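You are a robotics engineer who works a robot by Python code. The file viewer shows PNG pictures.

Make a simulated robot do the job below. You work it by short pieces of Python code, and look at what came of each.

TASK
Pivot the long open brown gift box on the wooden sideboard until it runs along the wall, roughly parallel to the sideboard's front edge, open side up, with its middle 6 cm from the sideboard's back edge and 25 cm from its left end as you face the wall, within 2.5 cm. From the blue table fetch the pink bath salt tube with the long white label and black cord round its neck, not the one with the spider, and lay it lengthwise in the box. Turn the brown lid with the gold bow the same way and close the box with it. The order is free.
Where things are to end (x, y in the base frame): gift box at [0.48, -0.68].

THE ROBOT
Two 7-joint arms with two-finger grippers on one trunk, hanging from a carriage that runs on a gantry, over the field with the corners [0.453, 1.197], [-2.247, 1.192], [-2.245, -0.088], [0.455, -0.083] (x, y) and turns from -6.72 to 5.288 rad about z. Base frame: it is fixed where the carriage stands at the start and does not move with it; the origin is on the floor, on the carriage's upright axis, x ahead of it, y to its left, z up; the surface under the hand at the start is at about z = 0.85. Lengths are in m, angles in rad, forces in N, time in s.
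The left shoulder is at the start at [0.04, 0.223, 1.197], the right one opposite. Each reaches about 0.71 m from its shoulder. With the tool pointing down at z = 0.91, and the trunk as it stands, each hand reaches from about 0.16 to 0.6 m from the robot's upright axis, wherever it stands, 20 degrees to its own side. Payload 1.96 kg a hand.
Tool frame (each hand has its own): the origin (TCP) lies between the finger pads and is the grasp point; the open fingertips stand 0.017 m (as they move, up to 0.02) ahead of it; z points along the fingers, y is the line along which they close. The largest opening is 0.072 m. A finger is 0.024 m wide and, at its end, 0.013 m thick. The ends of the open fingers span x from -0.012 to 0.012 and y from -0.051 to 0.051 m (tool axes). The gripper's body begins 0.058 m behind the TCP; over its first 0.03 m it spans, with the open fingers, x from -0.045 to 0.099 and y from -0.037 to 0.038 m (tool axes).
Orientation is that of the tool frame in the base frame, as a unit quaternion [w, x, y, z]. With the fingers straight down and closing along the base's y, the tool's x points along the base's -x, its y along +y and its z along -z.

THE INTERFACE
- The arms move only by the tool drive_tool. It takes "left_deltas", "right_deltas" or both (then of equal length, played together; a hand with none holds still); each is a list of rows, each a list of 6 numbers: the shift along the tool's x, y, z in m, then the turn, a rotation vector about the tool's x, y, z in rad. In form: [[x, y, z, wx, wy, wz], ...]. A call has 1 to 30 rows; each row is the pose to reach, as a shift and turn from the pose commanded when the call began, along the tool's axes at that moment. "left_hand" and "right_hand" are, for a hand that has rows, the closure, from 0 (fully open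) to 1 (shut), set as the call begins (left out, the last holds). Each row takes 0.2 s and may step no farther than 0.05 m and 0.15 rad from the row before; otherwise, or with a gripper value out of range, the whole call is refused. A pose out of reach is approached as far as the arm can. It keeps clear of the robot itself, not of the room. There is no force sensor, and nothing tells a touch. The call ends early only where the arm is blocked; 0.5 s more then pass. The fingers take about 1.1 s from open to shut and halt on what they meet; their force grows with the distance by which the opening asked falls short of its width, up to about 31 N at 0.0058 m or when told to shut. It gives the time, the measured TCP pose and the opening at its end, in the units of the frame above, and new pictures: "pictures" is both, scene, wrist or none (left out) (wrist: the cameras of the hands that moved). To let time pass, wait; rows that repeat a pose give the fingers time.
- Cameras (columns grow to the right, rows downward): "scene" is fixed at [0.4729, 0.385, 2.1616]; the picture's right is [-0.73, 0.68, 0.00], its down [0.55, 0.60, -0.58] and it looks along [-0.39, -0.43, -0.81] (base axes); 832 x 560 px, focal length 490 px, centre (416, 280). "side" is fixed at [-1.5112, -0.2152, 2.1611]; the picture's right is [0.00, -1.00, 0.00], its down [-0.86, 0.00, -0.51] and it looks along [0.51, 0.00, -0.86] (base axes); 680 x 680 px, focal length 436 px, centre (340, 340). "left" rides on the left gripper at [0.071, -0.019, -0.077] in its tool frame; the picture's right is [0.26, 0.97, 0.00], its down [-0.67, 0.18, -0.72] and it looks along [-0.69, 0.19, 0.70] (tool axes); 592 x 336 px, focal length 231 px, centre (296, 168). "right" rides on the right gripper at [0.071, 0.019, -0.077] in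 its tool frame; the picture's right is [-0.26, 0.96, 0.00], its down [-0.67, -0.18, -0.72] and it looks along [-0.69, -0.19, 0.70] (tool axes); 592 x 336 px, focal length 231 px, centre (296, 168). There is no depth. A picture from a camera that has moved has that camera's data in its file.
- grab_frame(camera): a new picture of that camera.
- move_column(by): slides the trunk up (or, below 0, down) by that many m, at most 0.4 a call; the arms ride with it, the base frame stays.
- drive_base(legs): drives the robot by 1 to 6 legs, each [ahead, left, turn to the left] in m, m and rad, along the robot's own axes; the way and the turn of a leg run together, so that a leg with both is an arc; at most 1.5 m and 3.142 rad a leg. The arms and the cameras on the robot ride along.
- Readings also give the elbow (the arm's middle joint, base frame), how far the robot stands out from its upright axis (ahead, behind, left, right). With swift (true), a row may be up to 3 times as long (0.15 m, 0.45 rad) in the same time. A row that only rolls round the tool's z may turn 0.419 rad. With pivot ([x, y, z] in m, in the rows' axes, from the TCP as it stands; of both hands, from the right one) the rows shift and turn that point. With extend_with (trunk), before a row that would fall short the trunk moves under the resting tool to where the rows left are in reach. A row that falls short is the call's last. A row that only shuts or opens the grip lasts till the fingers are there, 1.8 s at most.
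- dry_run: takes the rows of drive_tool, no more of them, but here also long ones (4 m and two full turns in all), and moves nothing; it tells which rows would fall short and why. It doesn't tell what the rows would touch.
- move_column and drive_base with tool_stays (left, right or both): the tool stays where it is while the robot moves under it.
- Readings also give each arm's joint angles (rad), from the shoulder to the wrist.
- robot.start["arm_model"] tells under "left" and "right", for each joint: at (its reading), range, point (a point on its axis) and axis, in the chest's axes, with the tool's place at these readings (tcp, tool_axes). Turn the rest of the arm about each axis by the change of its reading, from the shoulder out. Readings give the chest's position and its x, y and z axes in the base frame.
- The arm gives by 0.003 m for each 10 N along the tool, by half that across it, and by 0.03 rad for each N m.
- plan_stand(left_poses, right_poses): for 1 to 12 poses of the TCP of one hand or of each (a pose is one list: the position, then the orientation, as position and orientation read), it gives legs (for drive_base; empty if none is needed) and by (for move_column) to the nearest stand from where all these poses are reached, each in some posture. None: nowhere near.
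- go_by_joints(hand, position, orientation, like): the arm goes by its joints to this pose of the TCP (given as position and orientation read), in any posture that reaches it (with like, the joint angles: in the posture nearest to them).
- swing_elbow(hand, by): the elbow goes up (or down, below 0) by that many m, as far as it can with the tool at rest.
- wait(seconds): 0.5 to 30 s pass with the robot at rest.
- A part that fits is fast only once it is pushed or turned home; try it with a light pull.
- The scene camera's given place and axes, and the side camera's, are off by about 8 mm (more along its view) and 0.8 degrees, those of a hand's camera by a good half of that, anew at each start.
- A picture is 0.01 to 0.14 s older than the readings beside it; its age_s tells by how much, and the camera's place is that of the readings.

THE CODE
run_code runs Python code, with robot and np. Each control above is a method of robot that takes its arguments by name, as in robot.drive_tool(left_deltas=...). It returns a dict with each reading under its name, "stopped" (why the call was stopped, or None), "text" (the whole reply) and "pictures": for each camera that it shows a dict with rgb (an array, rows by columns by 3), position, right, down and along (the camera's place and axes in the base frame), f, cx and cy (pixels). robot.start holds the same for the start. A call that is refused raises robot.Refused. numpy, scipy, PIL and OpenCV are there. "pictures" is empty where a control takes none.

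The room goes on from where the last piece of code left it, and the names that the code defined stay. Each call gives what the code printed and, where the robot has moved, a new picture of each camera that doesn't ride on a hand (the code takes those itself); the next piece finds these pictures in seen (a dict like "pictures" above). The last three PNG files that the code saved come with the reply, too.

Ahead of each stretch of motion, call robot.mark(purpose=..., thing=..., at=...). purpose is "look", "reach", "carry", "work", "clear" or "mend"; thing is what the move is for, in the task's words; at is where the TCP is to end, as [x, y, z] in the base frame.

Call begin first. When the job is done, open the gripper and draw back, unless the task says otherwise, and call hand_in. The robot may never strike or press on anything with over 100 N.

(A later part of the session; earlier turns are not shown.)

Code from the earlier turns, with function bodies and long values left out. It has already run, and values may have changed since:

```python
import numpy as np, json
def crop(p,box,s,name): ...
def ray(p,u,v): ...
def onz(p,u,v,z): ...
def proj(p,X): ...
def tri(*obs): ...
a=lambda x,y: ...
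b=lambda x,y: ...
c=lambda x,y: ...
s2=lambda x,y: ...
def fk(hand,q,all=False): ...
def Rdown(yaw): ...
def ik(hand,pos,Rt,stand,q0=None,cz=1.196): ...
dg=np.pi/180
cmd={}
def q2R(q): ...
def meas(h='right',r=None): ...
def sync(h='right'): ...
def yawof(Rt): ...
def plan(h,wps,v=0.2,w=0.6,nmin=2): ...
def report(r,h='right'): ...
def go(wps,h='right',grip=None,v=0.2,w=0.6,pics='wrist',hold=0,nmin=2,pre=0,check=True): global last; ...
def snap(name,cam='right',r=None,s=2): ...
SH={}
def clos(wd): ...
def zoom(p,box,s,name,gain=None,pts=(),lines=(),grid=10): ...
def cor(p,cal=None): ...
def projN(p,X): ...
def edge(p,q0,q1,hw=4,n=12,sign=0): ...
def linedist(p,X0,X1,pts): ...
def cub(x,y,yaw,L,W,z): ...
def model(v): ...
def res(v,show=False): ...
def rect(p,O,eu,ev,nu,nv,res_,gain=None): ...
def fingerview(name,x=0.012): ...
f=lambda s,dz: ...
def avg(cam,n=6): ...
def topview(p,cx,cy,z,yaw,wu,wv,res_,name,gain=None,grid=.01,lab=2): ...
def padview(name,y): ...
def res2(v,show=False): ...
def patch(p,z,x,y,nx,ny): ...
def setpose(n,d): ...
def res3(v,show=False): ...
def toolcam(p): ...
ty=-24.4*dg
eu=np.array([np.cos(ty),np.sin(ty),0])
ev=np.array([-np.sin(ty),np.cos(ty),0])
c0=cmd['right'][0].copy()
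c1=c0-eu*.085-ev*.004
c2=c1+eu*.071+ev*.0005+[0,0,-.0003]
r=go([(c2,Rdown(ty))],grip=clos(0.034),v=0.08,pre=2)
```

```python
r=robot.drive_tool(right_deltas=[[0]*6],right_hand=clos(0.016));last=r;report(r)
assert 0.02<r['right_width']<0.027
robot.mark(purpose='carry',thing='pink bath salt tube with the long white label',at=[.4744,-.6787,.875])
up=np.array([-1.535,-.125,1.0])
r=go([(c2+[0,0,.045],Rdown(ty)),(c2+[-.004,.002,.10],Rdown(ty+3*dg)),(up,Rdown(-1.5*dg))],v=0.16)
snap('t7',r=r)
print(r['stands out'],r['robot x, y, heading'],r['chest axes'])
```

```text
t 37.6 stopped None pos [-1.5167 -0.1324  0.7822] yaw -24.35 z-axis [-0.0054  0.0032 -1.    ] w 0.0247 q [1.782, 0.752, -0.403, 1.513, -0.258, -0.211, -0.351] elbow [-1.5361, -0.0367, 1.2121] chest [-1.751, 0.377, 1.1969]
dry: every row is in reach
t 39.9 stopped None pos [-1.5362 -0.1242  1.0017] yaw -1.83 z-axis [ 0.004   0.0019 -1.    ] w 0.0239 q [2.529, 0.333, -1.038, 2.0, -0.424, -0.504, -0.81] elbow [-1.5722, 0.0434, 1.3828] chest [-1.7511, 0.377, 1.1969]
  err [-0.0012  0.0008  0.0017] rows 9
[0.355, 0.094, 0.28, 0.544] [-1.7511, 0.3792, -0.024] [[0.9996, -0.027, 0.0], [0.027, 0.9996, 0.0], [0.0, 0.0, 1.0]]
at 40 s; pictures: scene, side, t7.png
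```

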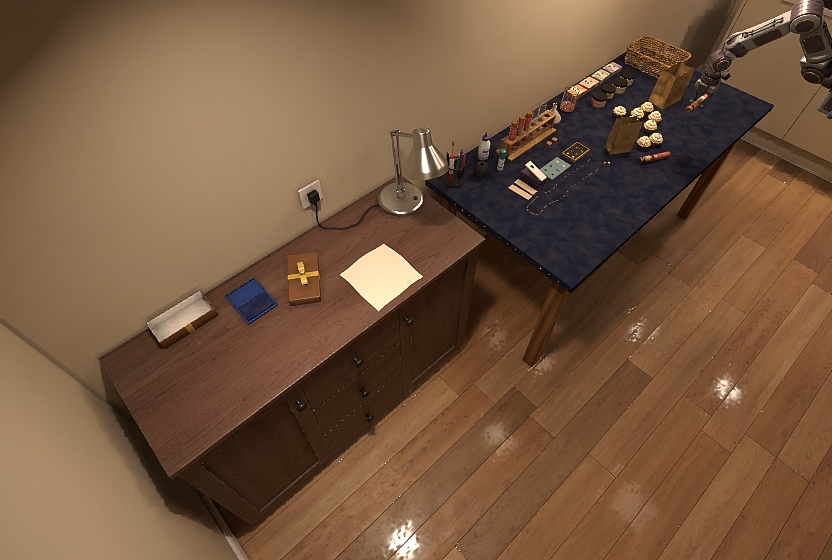

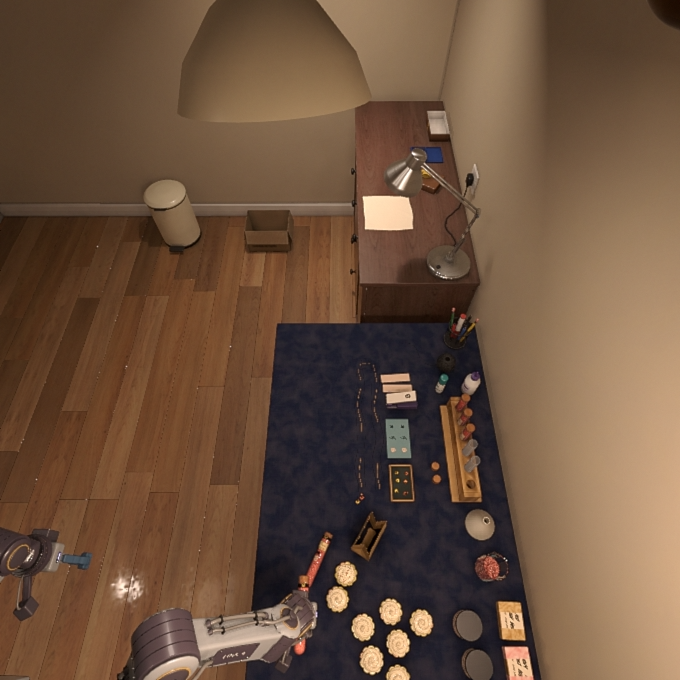

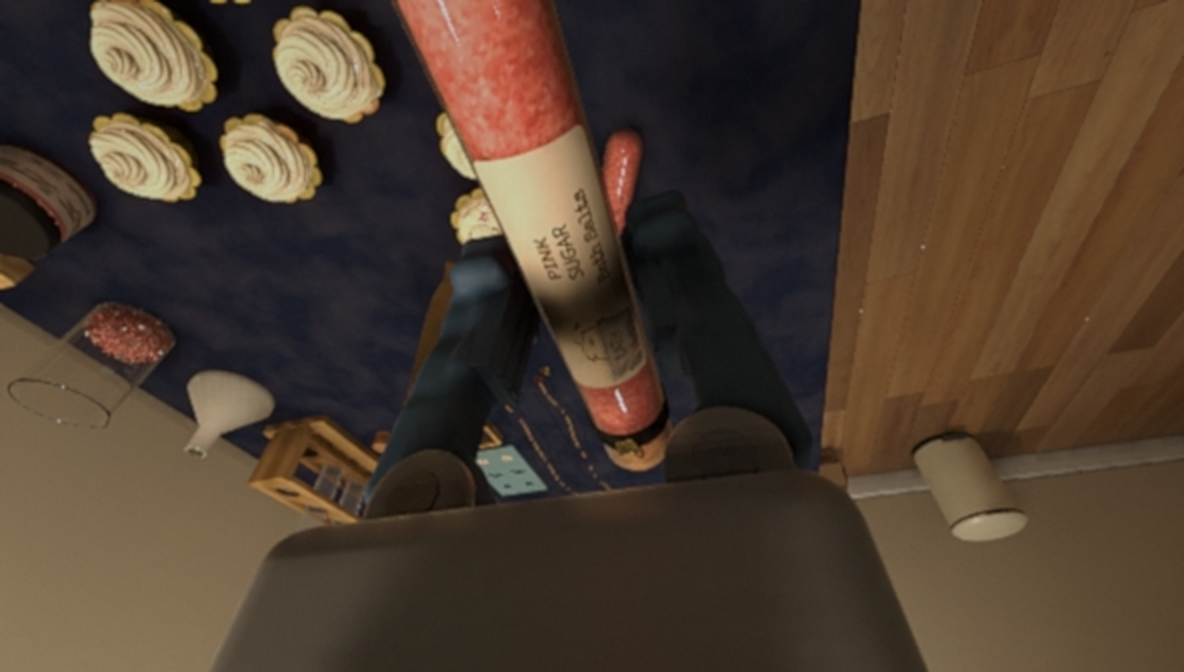

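```python
Sc=cor(SH['S3']);Dc=cor(SH['D3'])
zoom(SH['S3'],(270,235,340,315),13,'a.png',gain=1.4)
zoom(SH['D3'],(405,160,450,200),20,'b.png',gain=1.4,grid=5)
print('lamp head',tri((Sc,434,168),(Dc,403,182)),tri((Sc,422,132),(Dc,417,152)))
tasks=dict(lidv=([.07,-.60,1.0],57*dg),lidg=([.107,-.55,.895],57*dg),lidp=([.475,-.68,.915],0),lidup=([.475,-.68,.97],0),tube=([.475,-.68,.875],0))
for st in [(0.17,-.07,0),(0.2,-.07,0),(0.24,-.07,-.25),(0.28,-.07,-.45)]:
    print(st)
    for k,(p,y) in tasks.items():
        q,e,m,el=ik('right',p,Rdown(y),st);print('  ',k,q.round(2),round(e,4),round(m,2),el.round(2))
last=robot.drive_base(legs=[[1.48,0.012,0.027]]); print(last['text']); sync()
```

```text
lamp head (array([-0.3202, -0.411 ,  1.1876]), [0.0069, 0.0069]) (array([-0.3099, -0.4474,  1.2964]), [0.0008, 0.0008])
(0.17, -0.07, 0)
   lidv [ 2.55  1.03 -2.22  1.89 -1.19 -0.34 -2.58] 0.0 0.27 [ 0.26 -0.53  1.3 ]
   lidg [ 2.09  1.13 -1.57  2.09 -1.05  0.04 -2.63] 0.0 0.37 [ 0.29 -0.54  1.24]
   lidp [ 2.01  0.79 -0.7   1.07 -0.5  -0.76 -0.6 ] 0.0 0.96 [ 0.37 -0.49  1.25]
   lidup [ 2.17  0.72 -0.86  1.13 -0.6  -0.82 -0.55] 0.0 0.8 [ 0.37 -0.48  1.28]
   tube [ 1.86  0.85 -0.54  0.99 -0.43 -0.73 -0.64] 0.0 0.95 [ 0.37 -0.5   1.22]
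(0.2, -0.07, 0)
   lidv [ 2.65  1.13 -2.39  1.8  -1.27 -0.32 -2.59] 0.0 0.18 [ 0.27 -0.54  1.29]
   lidg [ 2.08  1.23 -1.63  2.02 -1.12  0.03 -2.68] 0.0 0.33 [ 0.29 -0.55  1.23]
   lidp [ 2.06  0.78 -0.82  1.19 -0.56 -0.67 -0.63] 0.0 0.9 [ 0.4  -0.49  1.26]
   lidup [ 2.21  0.7  -0.98  1.25 -0.66 -0.74 -0.59] 0.0 0.76 [ 0.4  -0.48  1.29]
   tube [ 1.93  0.85 -0.66  1.12 -0.48 -0.65 -0.67] 0.0 0.99 [ 0.4  -0.5   1.23]
(0.24, -0.07, -0.25)
   lidv [ 2.42  0.87 -1.95  1.89 -1.09 -0.38 -2.64] 0.0 0.36 [ 0.26 -0.53  1.31]
   lidg [ 2.04  0.96 -1.44  2.08 -0.98  0.01 -2.69] 0.0 0.31 [ 0.28 -0.55  1.25]
   lidp [ 1.97  0.56 -0.6   1.16 -0.49 -0.71 -0.65] 0.0 0.96 [ 0.38 -0.49  1.26]
   lidup [ 2.12  0.5  -0.73  1.22 -0.56 -0.79 -0.61] 0.0 0.84 [ 0.38 -0.48  1.29]
   tube [ 1.84  0.6  -0.5   1.07 -0.44 -0.68 -0.66] 0.0 1.0 [ 0.38 -0.5   1.23]
(0.28, -0.07, -0.45)
   lidv [ 2.33  0.71 -1.73  1.87 -1.02 -0.41 -2.63] 0.0 0.38 [ 0.25 -0.52  1.32]
   lidg [ 1.99  0.77 -1.3   2.06 -0.93 -0.01 -2.67] 0.0 0.33 [ 0.27 -0.54  1.26]
   lidp [ 1.92  0.41 -0.47  1.09 -0.43 -0.76 -0.67] 0.0 0.81 [ 0.38 -0.49  1.25]
   lidup [ 2.07  0.37 -0.56  1.16 -0.49 -0.84 -0.65] 0.0 0.77 [ 0.37 -0.48  1.29]
   tube [ 1.79  0.44 -0.4   1.   -0.41 -0.73 -0.67] 0.0 0.84 [ 0.38 -0.5   1.22]
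time: 46.8
left_position: [-0.0123, 0.2663, 1.2065]
left_orientation: [0.0, 0.035, 0.999, 0.0]
left_width: 0.072
left_joint angles: [2.752, -0.134, 1.056, 1.513, 0.838, -1.203, 0.237]
left_elbow: [-0.1614, 0.4722, 1.427]
right_position: [-0.1238, -0.1918, 1.0014]
right_orientation: [0.002, 0.038, 0.999, 0.0]
right_width: 0.0239
right_joint angles: [2.529, 0.333, -1.037, 2.0, -0.424, -0.503, -0.81]
right_elbow: [-0.1533, -0.0241, 1.3843]
trunk travel left (down, up): [-0.6, 0.24]
robot x, y, heading: [-0.317, 0.3221, -0.071]
stands out: [0.355, 0.094, 0.28, 0.544]
chest position: [-0.3189, 0.3186, 1.1973]
chest axes: [[0.9975, -0.0706, 0.0005], [0.0706, 0.9975, 0.0], [-0.0005, 0.0, 1.0]]
at 47 s; pictures: scene, side, a.png, b.png
```

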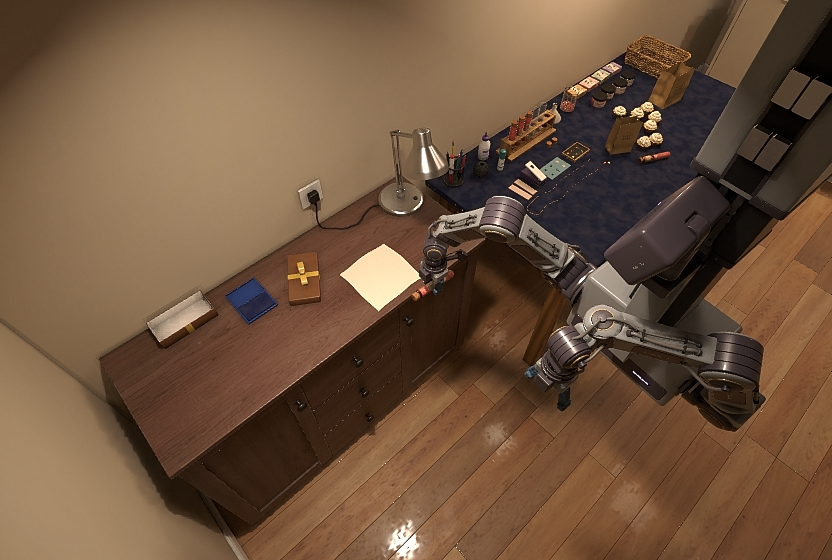

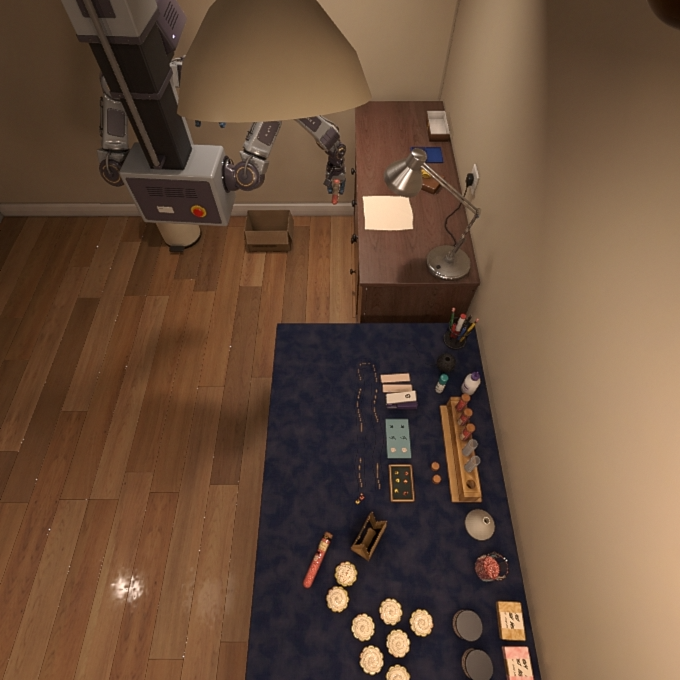

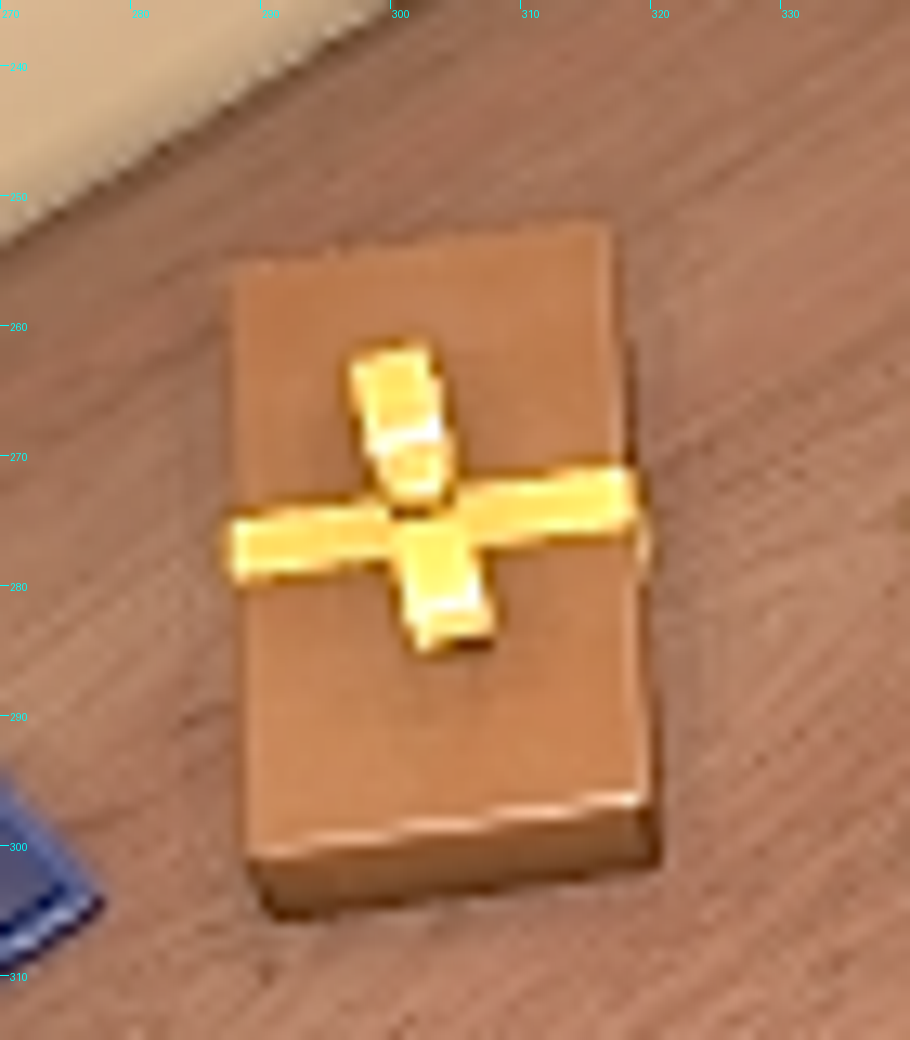

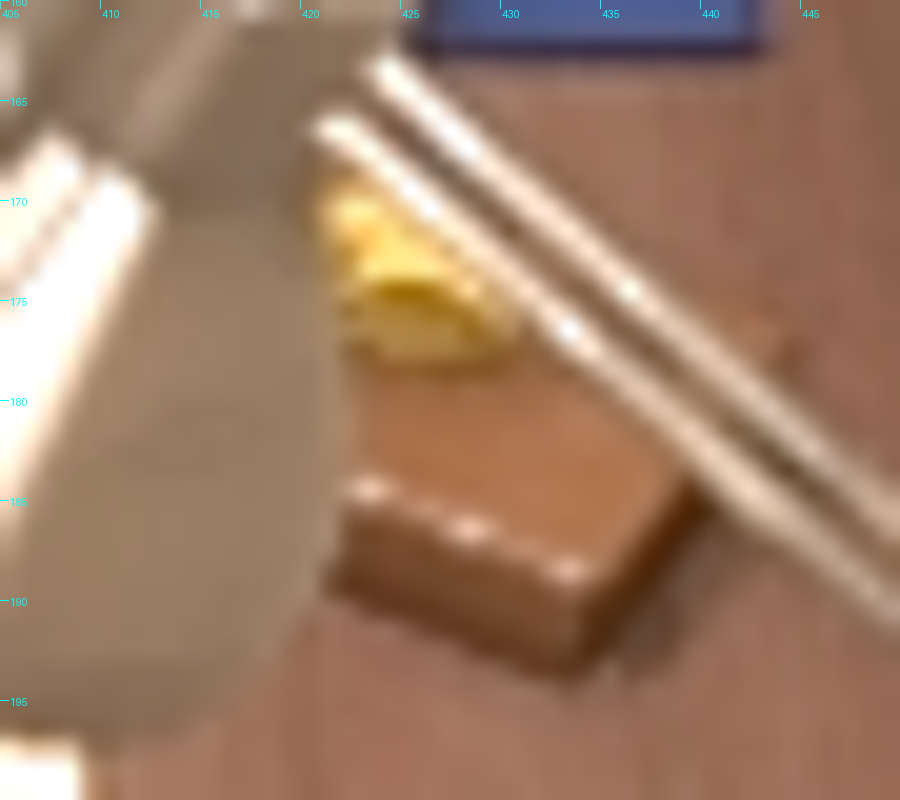

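```python
last=robot.drive_base(legs=[[0.575,-0.34,0.0]]); print(last['text']); sync()
SH['b0']=dict(avg('right'),tcp=meas(),name='b0')
zoom(SH['b0'],(0,0,592,336),2,'a.png',grid=50)
```

```text
time: 50.5
left_position: [0.5383, -0.109, 1.206]
left_orientation: [0.0, 0.036, 0.999, 0.0]
left_width: 0.072
left_joint angles: [2.752, -0.134, 1.056, 1.513, 0.838, -1.203, 0.237]
left_elbow: [0.3922, 0.0993, 1.4264]
right_position: [0.4254, -0.5664, 0.9993]
right_orientation: [0.002, 0.039, 0.999, 0.0]
right_width: 0.0239
right_joint angles: [2.529, 0.333, -1.037, 2.0, -0.424, -0.503, -0.81]
right_elbow: [0.3941, -0.3981, 1.3833]
trunk travel left (down, up): [-0.6, 0.24]
robot x, y, heading: [0.2301, -0.0562, -0.074]
stands out: [0.355, 0.094, 0.28, 0.544]
chest position: [0.2311, -0.0558, 1.1969]
chest axes: [[0.9974, -0.0721, -0.0003], [0.0721, 0.9974, 0.0002], [0.0003, -0.0002, 1.0]]
at 51 s; pictures: scene, side, a.png
```

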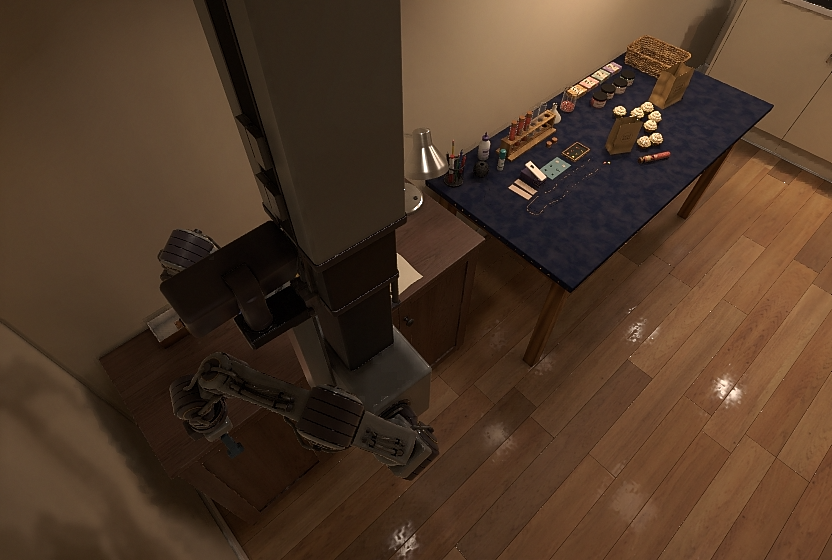

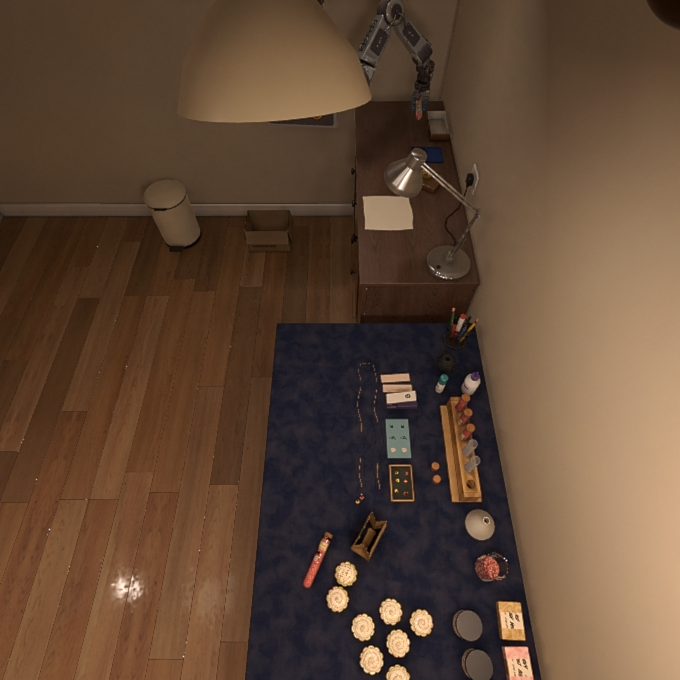

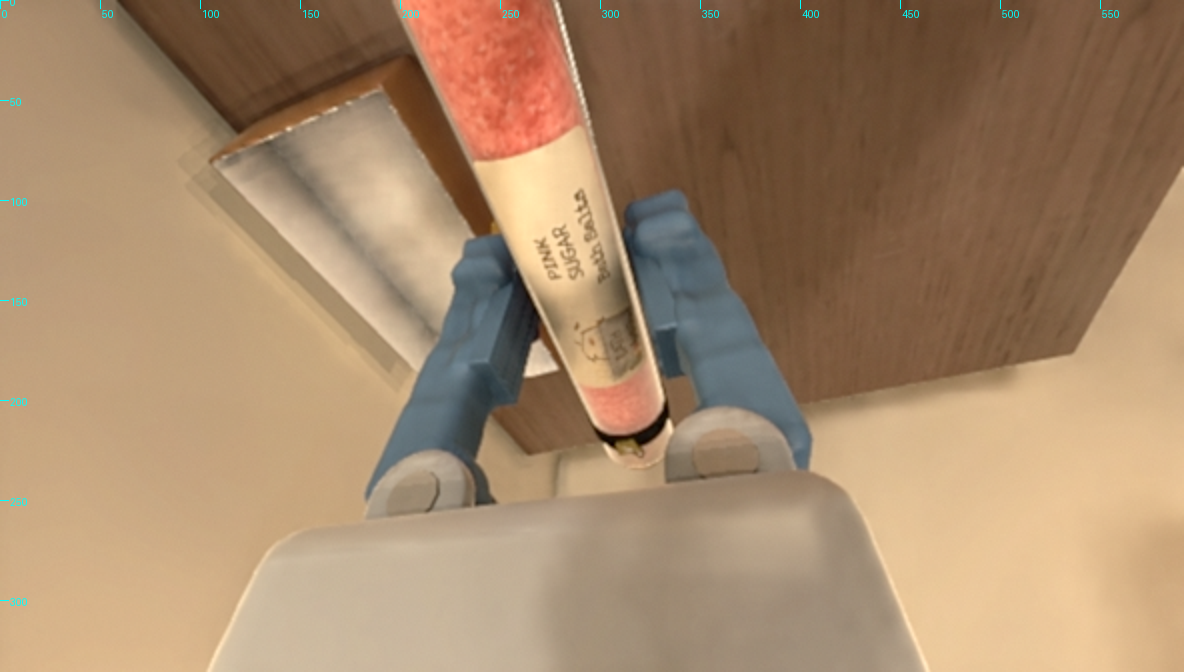

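```python
p=cor(SH['b0']);zr=.894
for q in [(191.5,43.5),(105.5,80.5),(279.5,185.5)]: print(onz(p,*q,zr))
print('BL',onz(p,264,227.5,.8506),'FL',onz(p,537,176.5,.8506))
p8=cor(SH['r8']);cs=[onz(p8,*q,zr) for q in [(192.5,97),(146,135.5),(249.5,205),(291,186)]];print(cs,np.mean(cs,0))
# wall corner (vertical line) from two views
o,d=ray(p,278,238);print('wall corner at x=.79,.8',o+d*(.79-o[0])/d[0],o+d*(.8-o[0])/d[0])
o,d=ray(p8,313.5,232);print(o+d*(.79-o[0])/d[0],o+d*(.8-o[0])/d[0])
pt=toolcam(SH['b0'])
def cyl(x,yc,zc,r=.0125):
    t=np.linspace(0,2*np.pi,40);return projN(pt,np.c_[np.full(40,x),yc+r*np.cos(t),zc+r*np.sin(t)])
zoom(SH['b0'],(180,0,400,250),4,'a.png',lines=[cyl(x,0,.0095) for x in(-.0788,.04)])
zoom(SH['b0'],(85,15,235,125),8,'b.png')
```

```text
[ 0.3858 -0.6325  0.894 ]
[ 0.3854 -0.7206  0.894 ]
[ 0.5653 -0.6343  0.894 ]
BL [ 0.7237 -0.7359  0.8506] FL [ 0.7248 -0.2791  0.8506]
[array([ 0.3855, -0.6349,  0.894 ]), array([ 0.3854, -0.7227,  0.894 ]), array([ 0.5631, -0.7214,  0.894 ]), array([ 0.5627, -0.6365,  0.894 ])] [ 0.4742 -0.6789  0.894 ]
wall corner at x=.79,.8 [ 0.79   -0.7341  0.8415] [ 0.8    -0.7386  0.8359]
[ 0.79   -0.7345  0.8387] [ 0.8    -0.7403  0.8325]
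at 51 s; pictures: a.png, b.png
```

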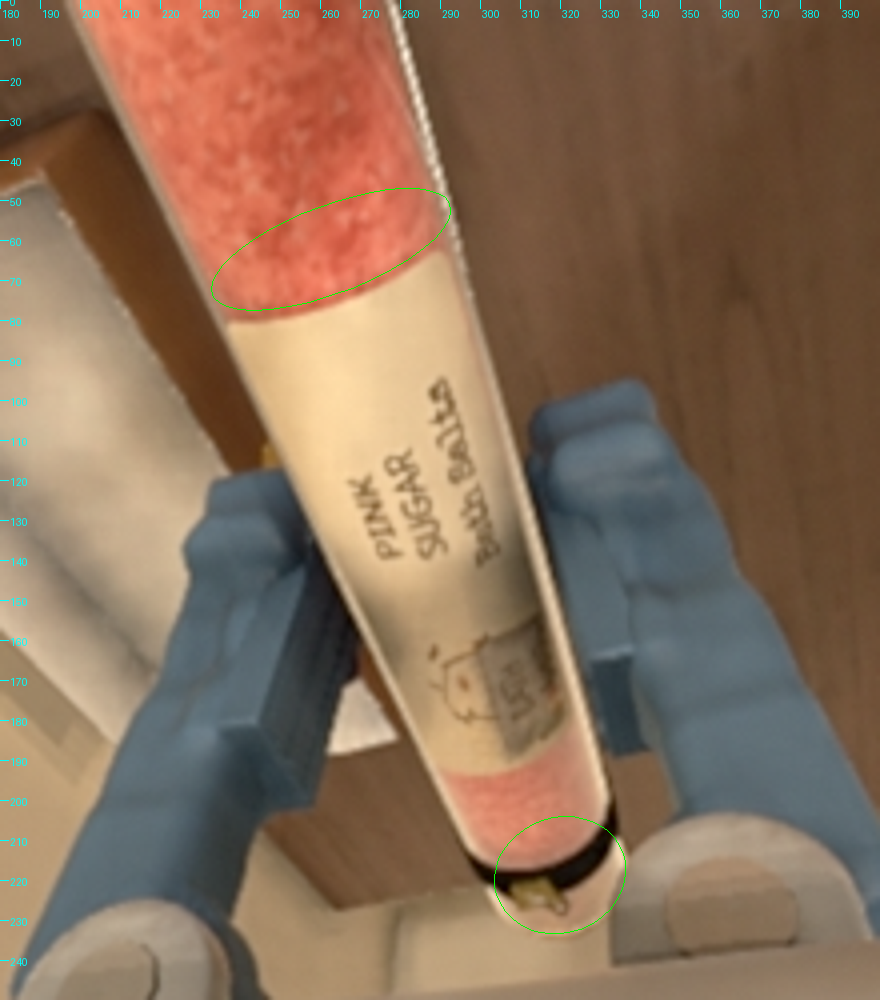

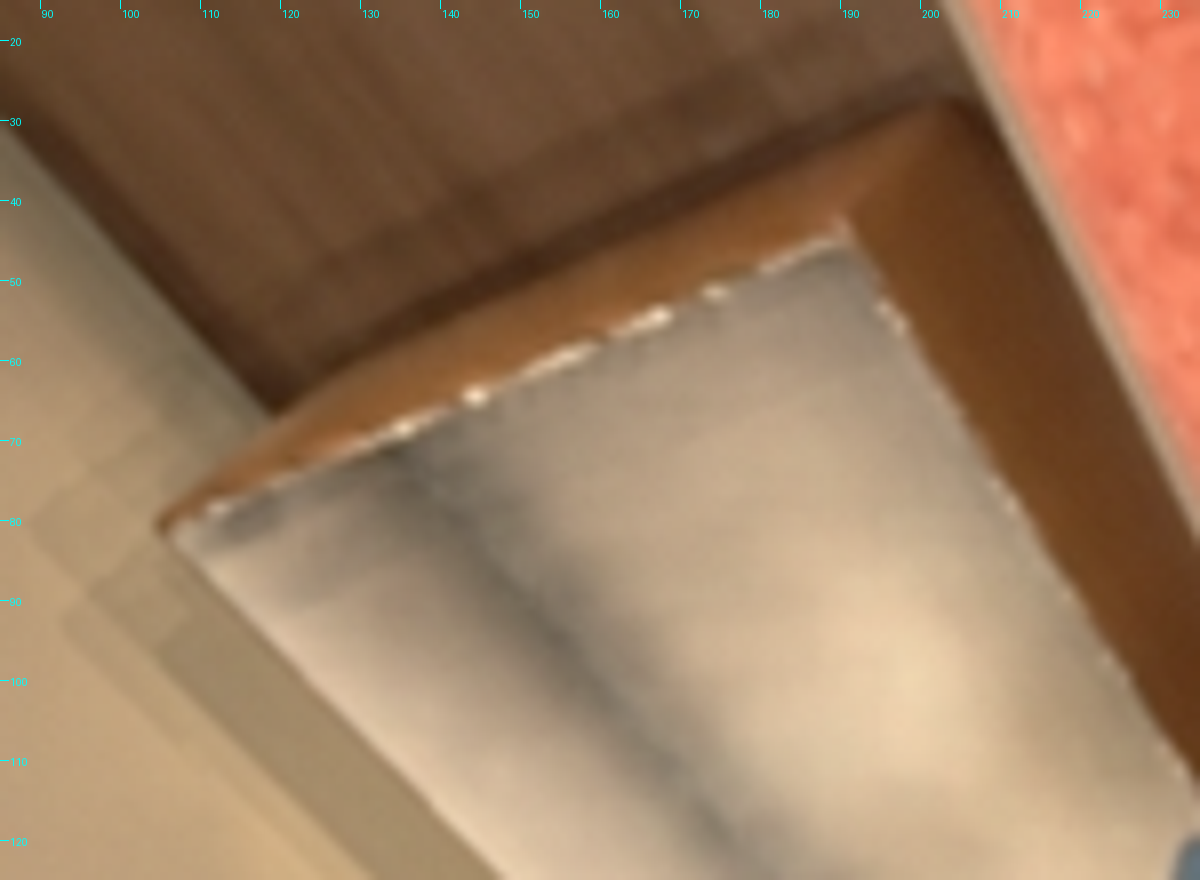

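```python
R0=Rdown(0.0)
robot.mark(purpose='carry',thing='pink bath salt tube with the long white label',at=[.473,-.677,.875])
r=go([([.466,-.662,.96],R0),([.473,-.6765,.925],R0)],v=0.15)
print(r['stands out'])
SH['b1']=dict(avg('right'),tcp=meas(),name='b1')
p=cor(SH['b1']);X=cub(.4747,-.678,0,.178,.0887,.894)
def seg(p,A,B,n=30):
    X=np.linspace(A,B,n);X=X[(X-p['position'])@p['along']>.02];return projN(p,X)
zoom(SH['b1'],(0,0,592,336),2,'a.png',grid=50,lines=[seg(p,X[a_],X[b_]) for a_,b_ in('AB','BC','CD','DA') if len(seg(p,X[a_],X[b_]))>1])
```

```text
dry: every row is in reach
t 52.4 stopped None pos [ 0.4729 -0.6755  0.9263] yaw 0.0 z-axis [ 0.004 -0.002 -1.   ] w 0.0239 q [2.155, 0.764, -0.768, 1.251, -0.414, -0.705, -0.787] elbow [0.3979, -0.4833, 1.2771] chest [0.2316, -0.0561, 1.1969]
  err [-0.0001  0.001   0.0013] rows 7
[0.355, 0.094, 0.28, 0.65]
at 52 s; pictures: scene, side, a.png
```

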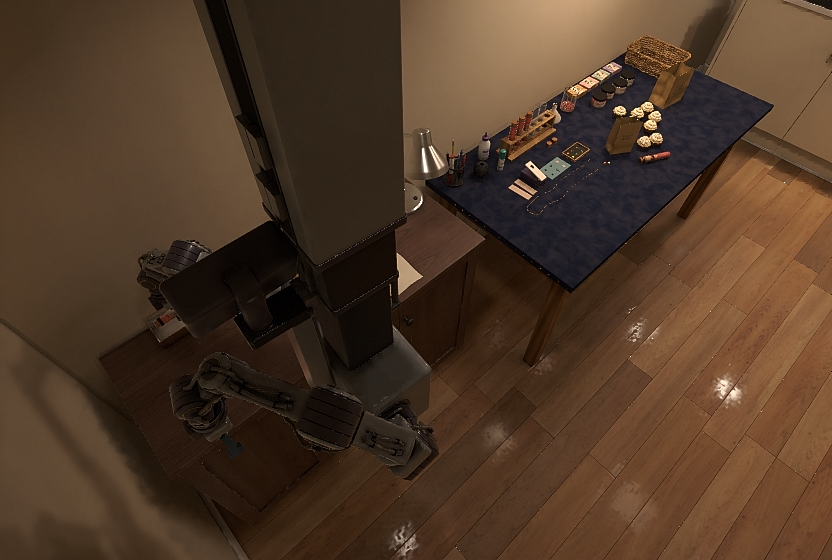

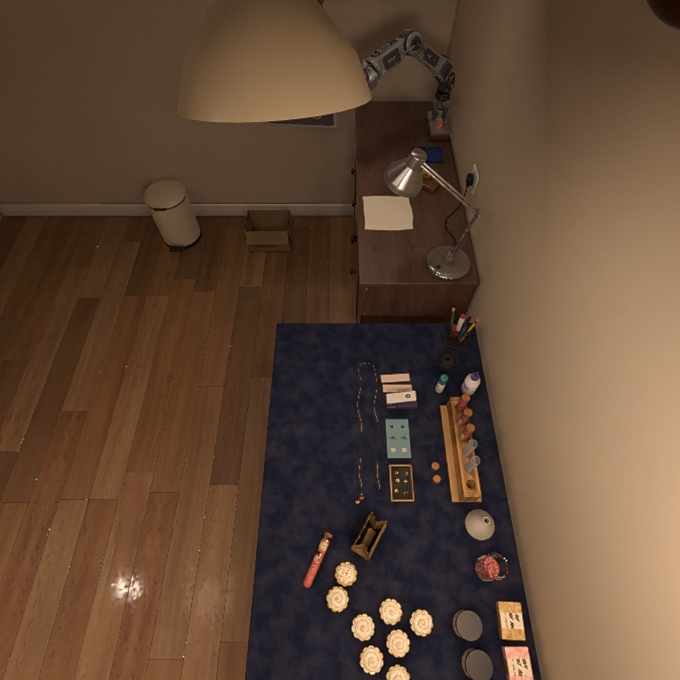

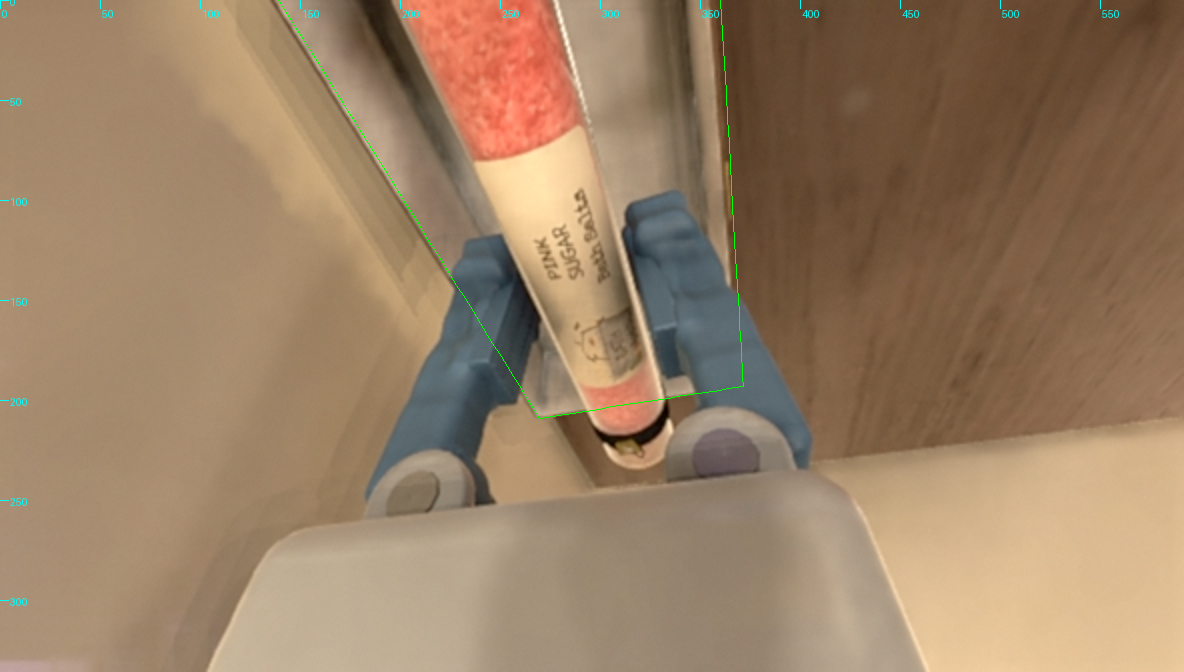

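```python
tp=np.array([.473,-.6782,.874])
r=go([(tp,R0)],v=0.06)
SH['b2']=dict(avg('right',3),tcp=meas(),name='b2')
zoom(SH['b2'],(0,0,592,336),2,'a.png',grid=50)
```

```text
dry: every row is in reach
t 54.2 stopped None pos [ 0.4724 -0.679   0.8744] yaw 0.0 z-axis [ 0.004 -0.002 -1.   ] w 0.0239 q [1.943, 0.841, -0.602, 1.129, -0.394, -0.656, -0.777] elbow [0.3976, -0.4983, 1.2341] chest [0.2318, -0.0555, 1.1971]
  err [-0.0006 -0.0008  0.0004] rows 6
at 54 s; pictures: scene, side, a.png
```

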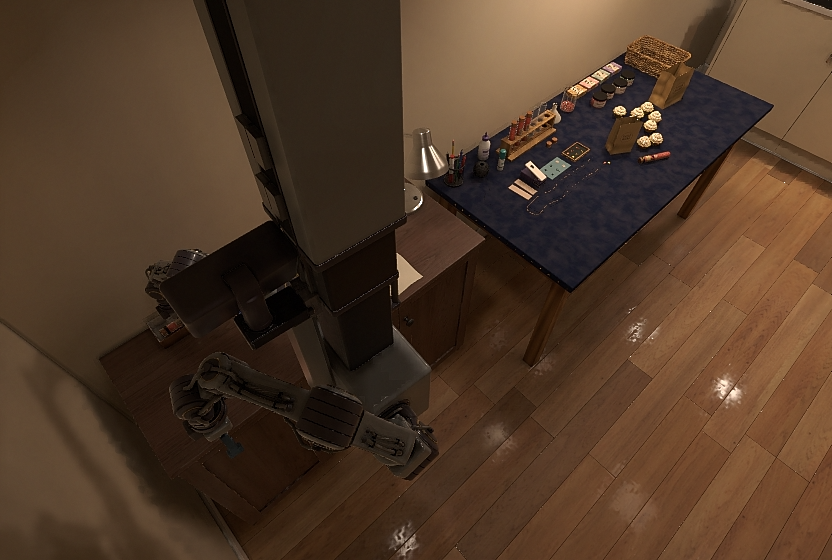

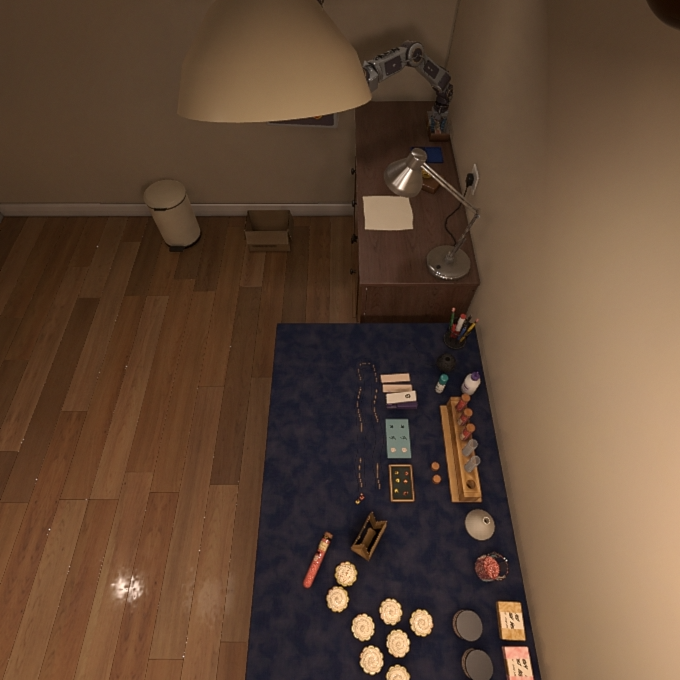

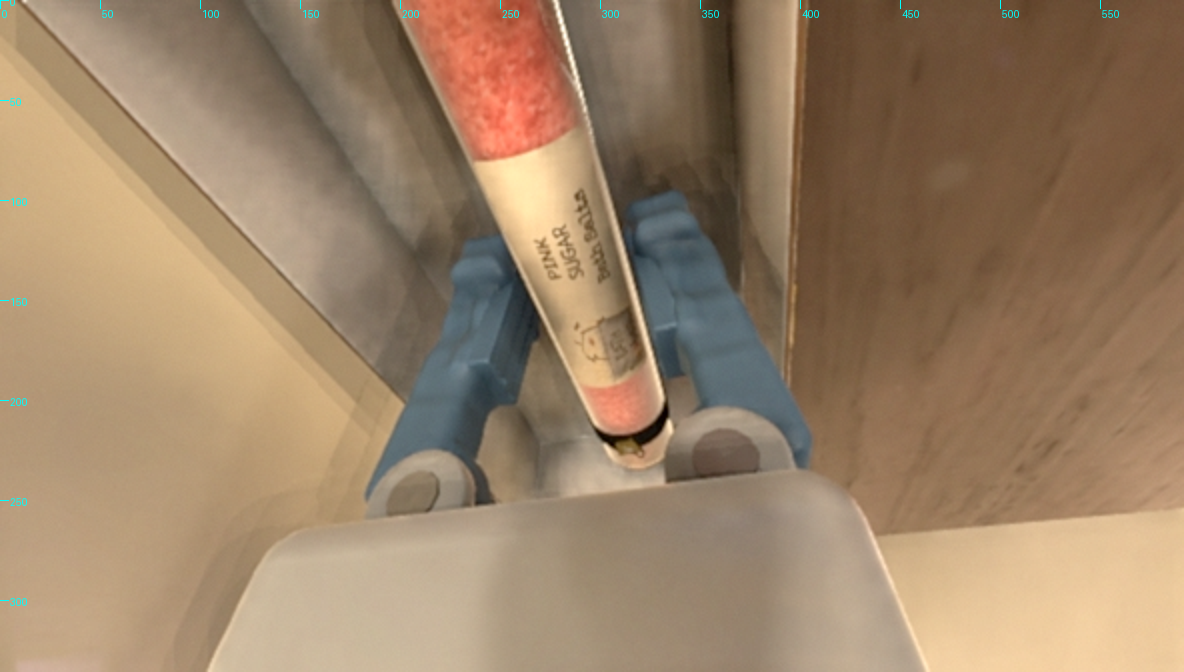

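```python
vw=np.array([.385,-.655,.99])
robot.mark(purpose='clear',thing='pink bath salt tube with the long white label',at=vw.tolist())
r=go([(tp+[0,0,.05],R0),(vw,Rdown(8*dg))],grip=clos(0.033),v=0.15,pre=3)
SH['b3']=dict(avg('right'),tcp=meas(),name='b3')
p=cor(SH['b3'])
zoom(SH['b3'],(120,20,420,250),4,'a.png',grid=20,pts=[projN(p,X[k])[0] for k in 'ABCD'])
Sc=cor(SH['S3']);Dc=cor(SH['D3'])
sa=lambda x,y:(270+x/13,235+y/13);sb=lambda x,y:(405+x/20,160+y/20)
print('lid corner',tri((Sc,*sa(612,220)),(Dc,*sb(575,575))))
for q in [(275,920),(662,865)]: print('bottom',onz(Sc,*sa(*q),.8506))
for z in(.876,.88):
  L_=[onz(Sc,*sa(*q),z) for q in [(612,220),(228,262),(246,862),(648,800)]];print(L_,np.mean(L_,0))
```

```text
dry: every row is in reach
t 57.0 stopped None pos [ 0.3859 -0.6564  0.995 ] yaw 8.02 z-axis [ 0.0041 -0.0017 -1.    ] w 0.0331 q [2.454, 0.597, -1.206, 1.648, -0.576, -0.625, -1.084] elbow [0.378, -0.4596, 1.3459] chest [0.2318, -0.0555, 1.1971]
  err [ 0.0009 -0.0014  0.005 ] rows 10
lid corner (array([ 0.0159, -0.6102,  0.8827]), [0.0001, 0.0001])
bottom [ 0.1958 -0.5096  0.8506]
bottom [ 0.1159 -0.4586  0.8506]
[array([ 0.0135, -0.6153,  0.876 ]), array([ 0.0955, -0.6711,  0.876 ]), array([ 0.197 , -0.5111,  0.876 ]), array([ 0.1141, -0.4601,  0.876 ])] [ 0.105  -0.5644  0.876 ]
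[array([ 0.0149, -0.6122,  0.88  ]), array([ 0.0967, -0.6678,  0.88  ]), array([ 0.1978, -0.5084,  0.88  ]), array([ 0.1152, -0.4575,  0.88  ])] [ 0.1062 -0.5615  0.88  ]
at 57 s; pictures: scene, side, a.png
```

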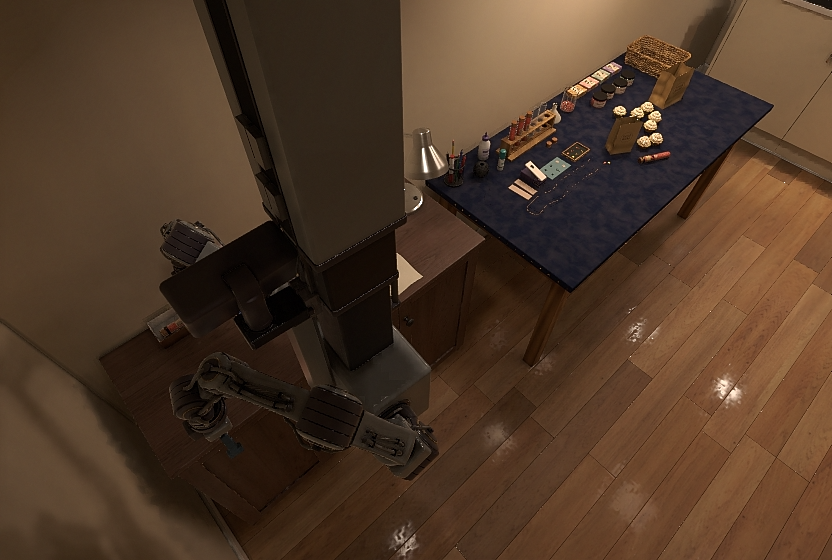

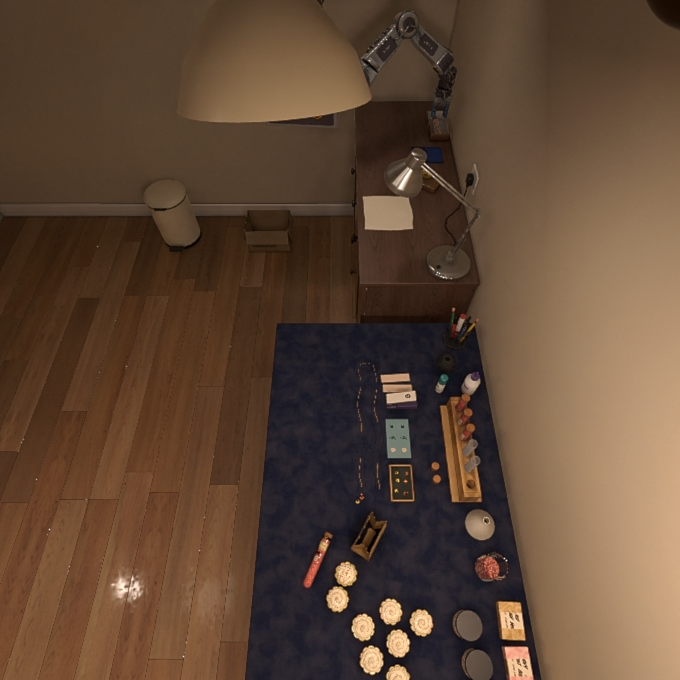

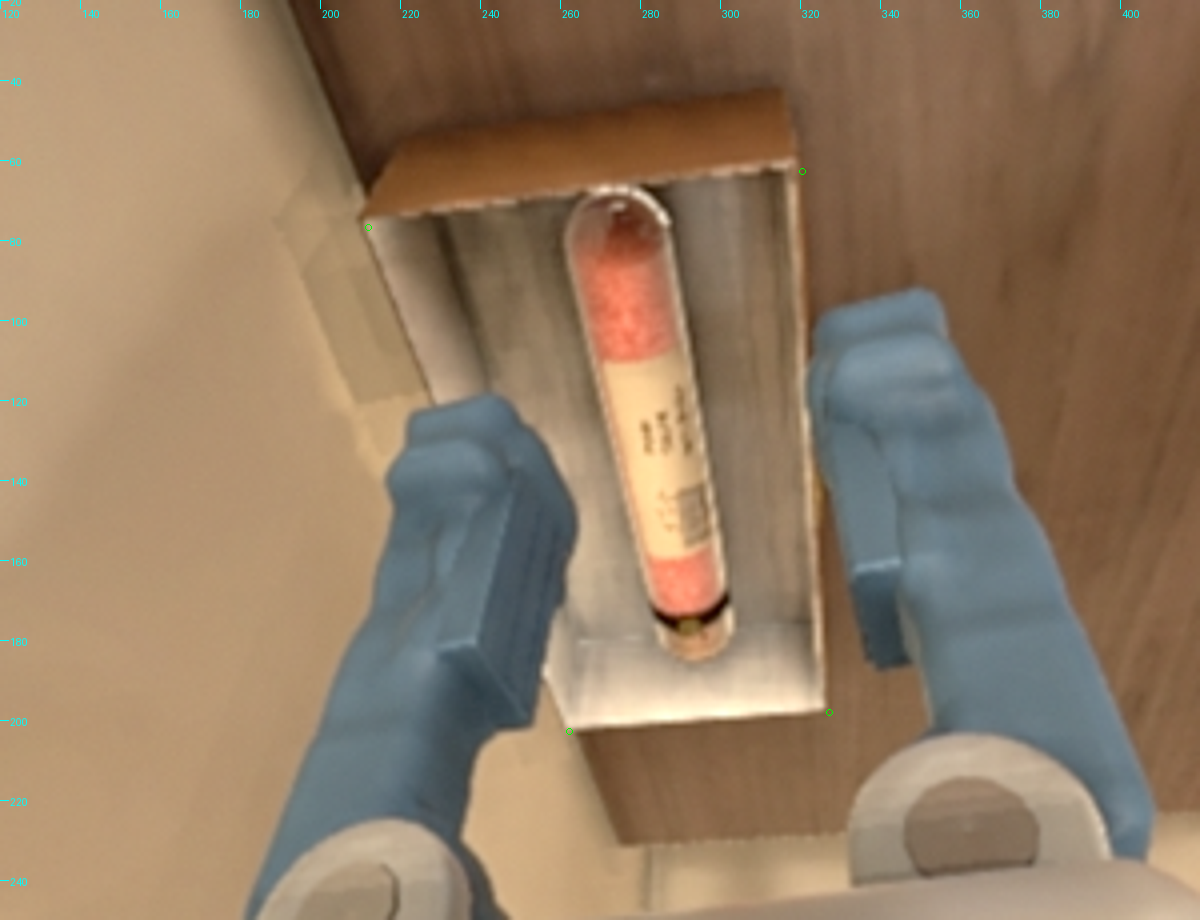

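```python
ly=57.3*dg;lu=np.array([np.cos(ly),np.sin(ly),0]);lv=np.array([-np.sin(ly),np.cos(ly),0]);Rl=Rdown(ly)
lc=np.array([.1065,-.561,0])
print(robot.grab_frame(camera='right')['text'])
pv=lc-lu*.035+[0,0,.975]
rows=plan('right',[(pv,Rl),(lc+[0,0,.90],Rl)])
print(robot.dry_run(right_deltas=rows.tolist())['text'])
st=(.2318,-.0555,-.072)
q=np.array(last['right_joint angles'])
for p_ in (pv,lc+[0,0,.9]):
    q,e,m,el=ik('right',p_,Rl,st,q);print(q.round(2),round(e,4),round(m,2),el.round(2))
```

```text
taken
every row is in reach
[ 2.44  1.15 -2.13  1.78 -1.25 -0.26 -2.58] 0.0 0.22 [ 0.28 -0.53  1.27]
[ 2.1   1.22 -1.65  1.89 -1.12 -0.04 -2.63] 0.0 0.35 [ 0.29 -0.54  1.23]
at 57 s; pictures: scene, side
```

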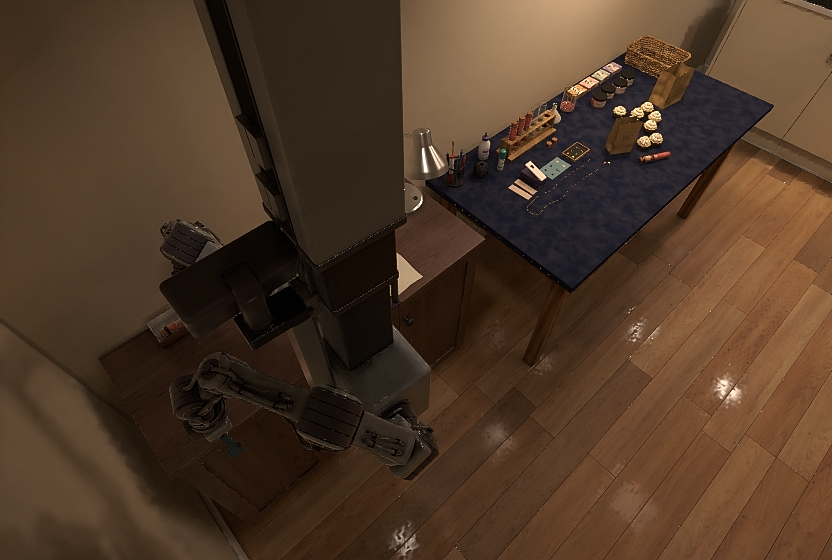

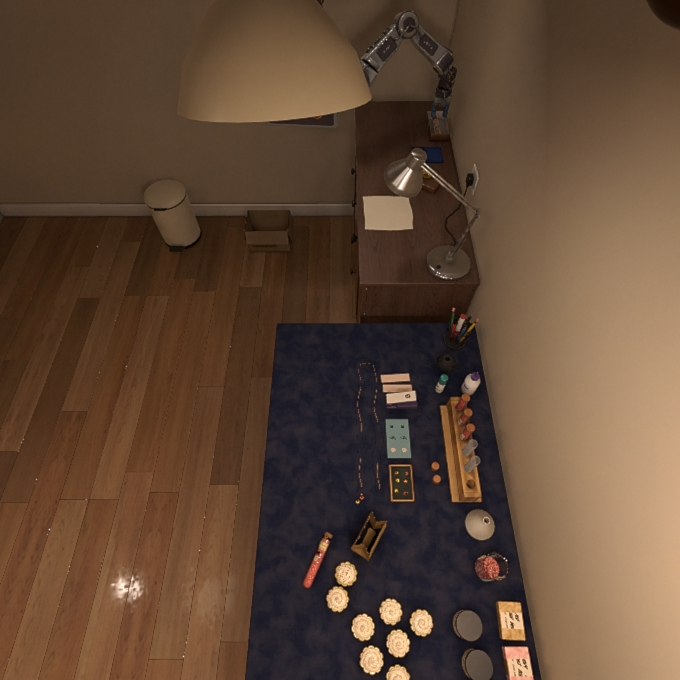

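```python
robot.mark(purpose='reach',thing='brown lid with the gold bow',at=[.1065,-.561,.903])
r=go([(pv,Rl)],grip=clos(0.040),v=0.2)
print(r['stands out'])
SH['l1']=dict(avg('right',8),tcp=meas(),name='l1')
zoom(SH['l1'],(130,0,430,250),4,'a.png',grid=20)
```

```text
dry: every row is in reach
t 59.6 stopped None pos [ 0.0875 -0.592   0.9767] yaw 57.39 z-axis [-0.001   0.0018 -1.    ] w 0.0406 q [2.581, 1.101, -2.178, 1.798, -1.141, -0.307, -2.606] elbow [0.2767, -0.5253, 1.2906] chest [0.2318, -0.0555, 1.1971]
  err [-0.0001 -0.0015  0.0017] rows 10
[0.355, 0.182, 0.28, 0.625]
at 60 s; pictures: scene, side, a.png
```

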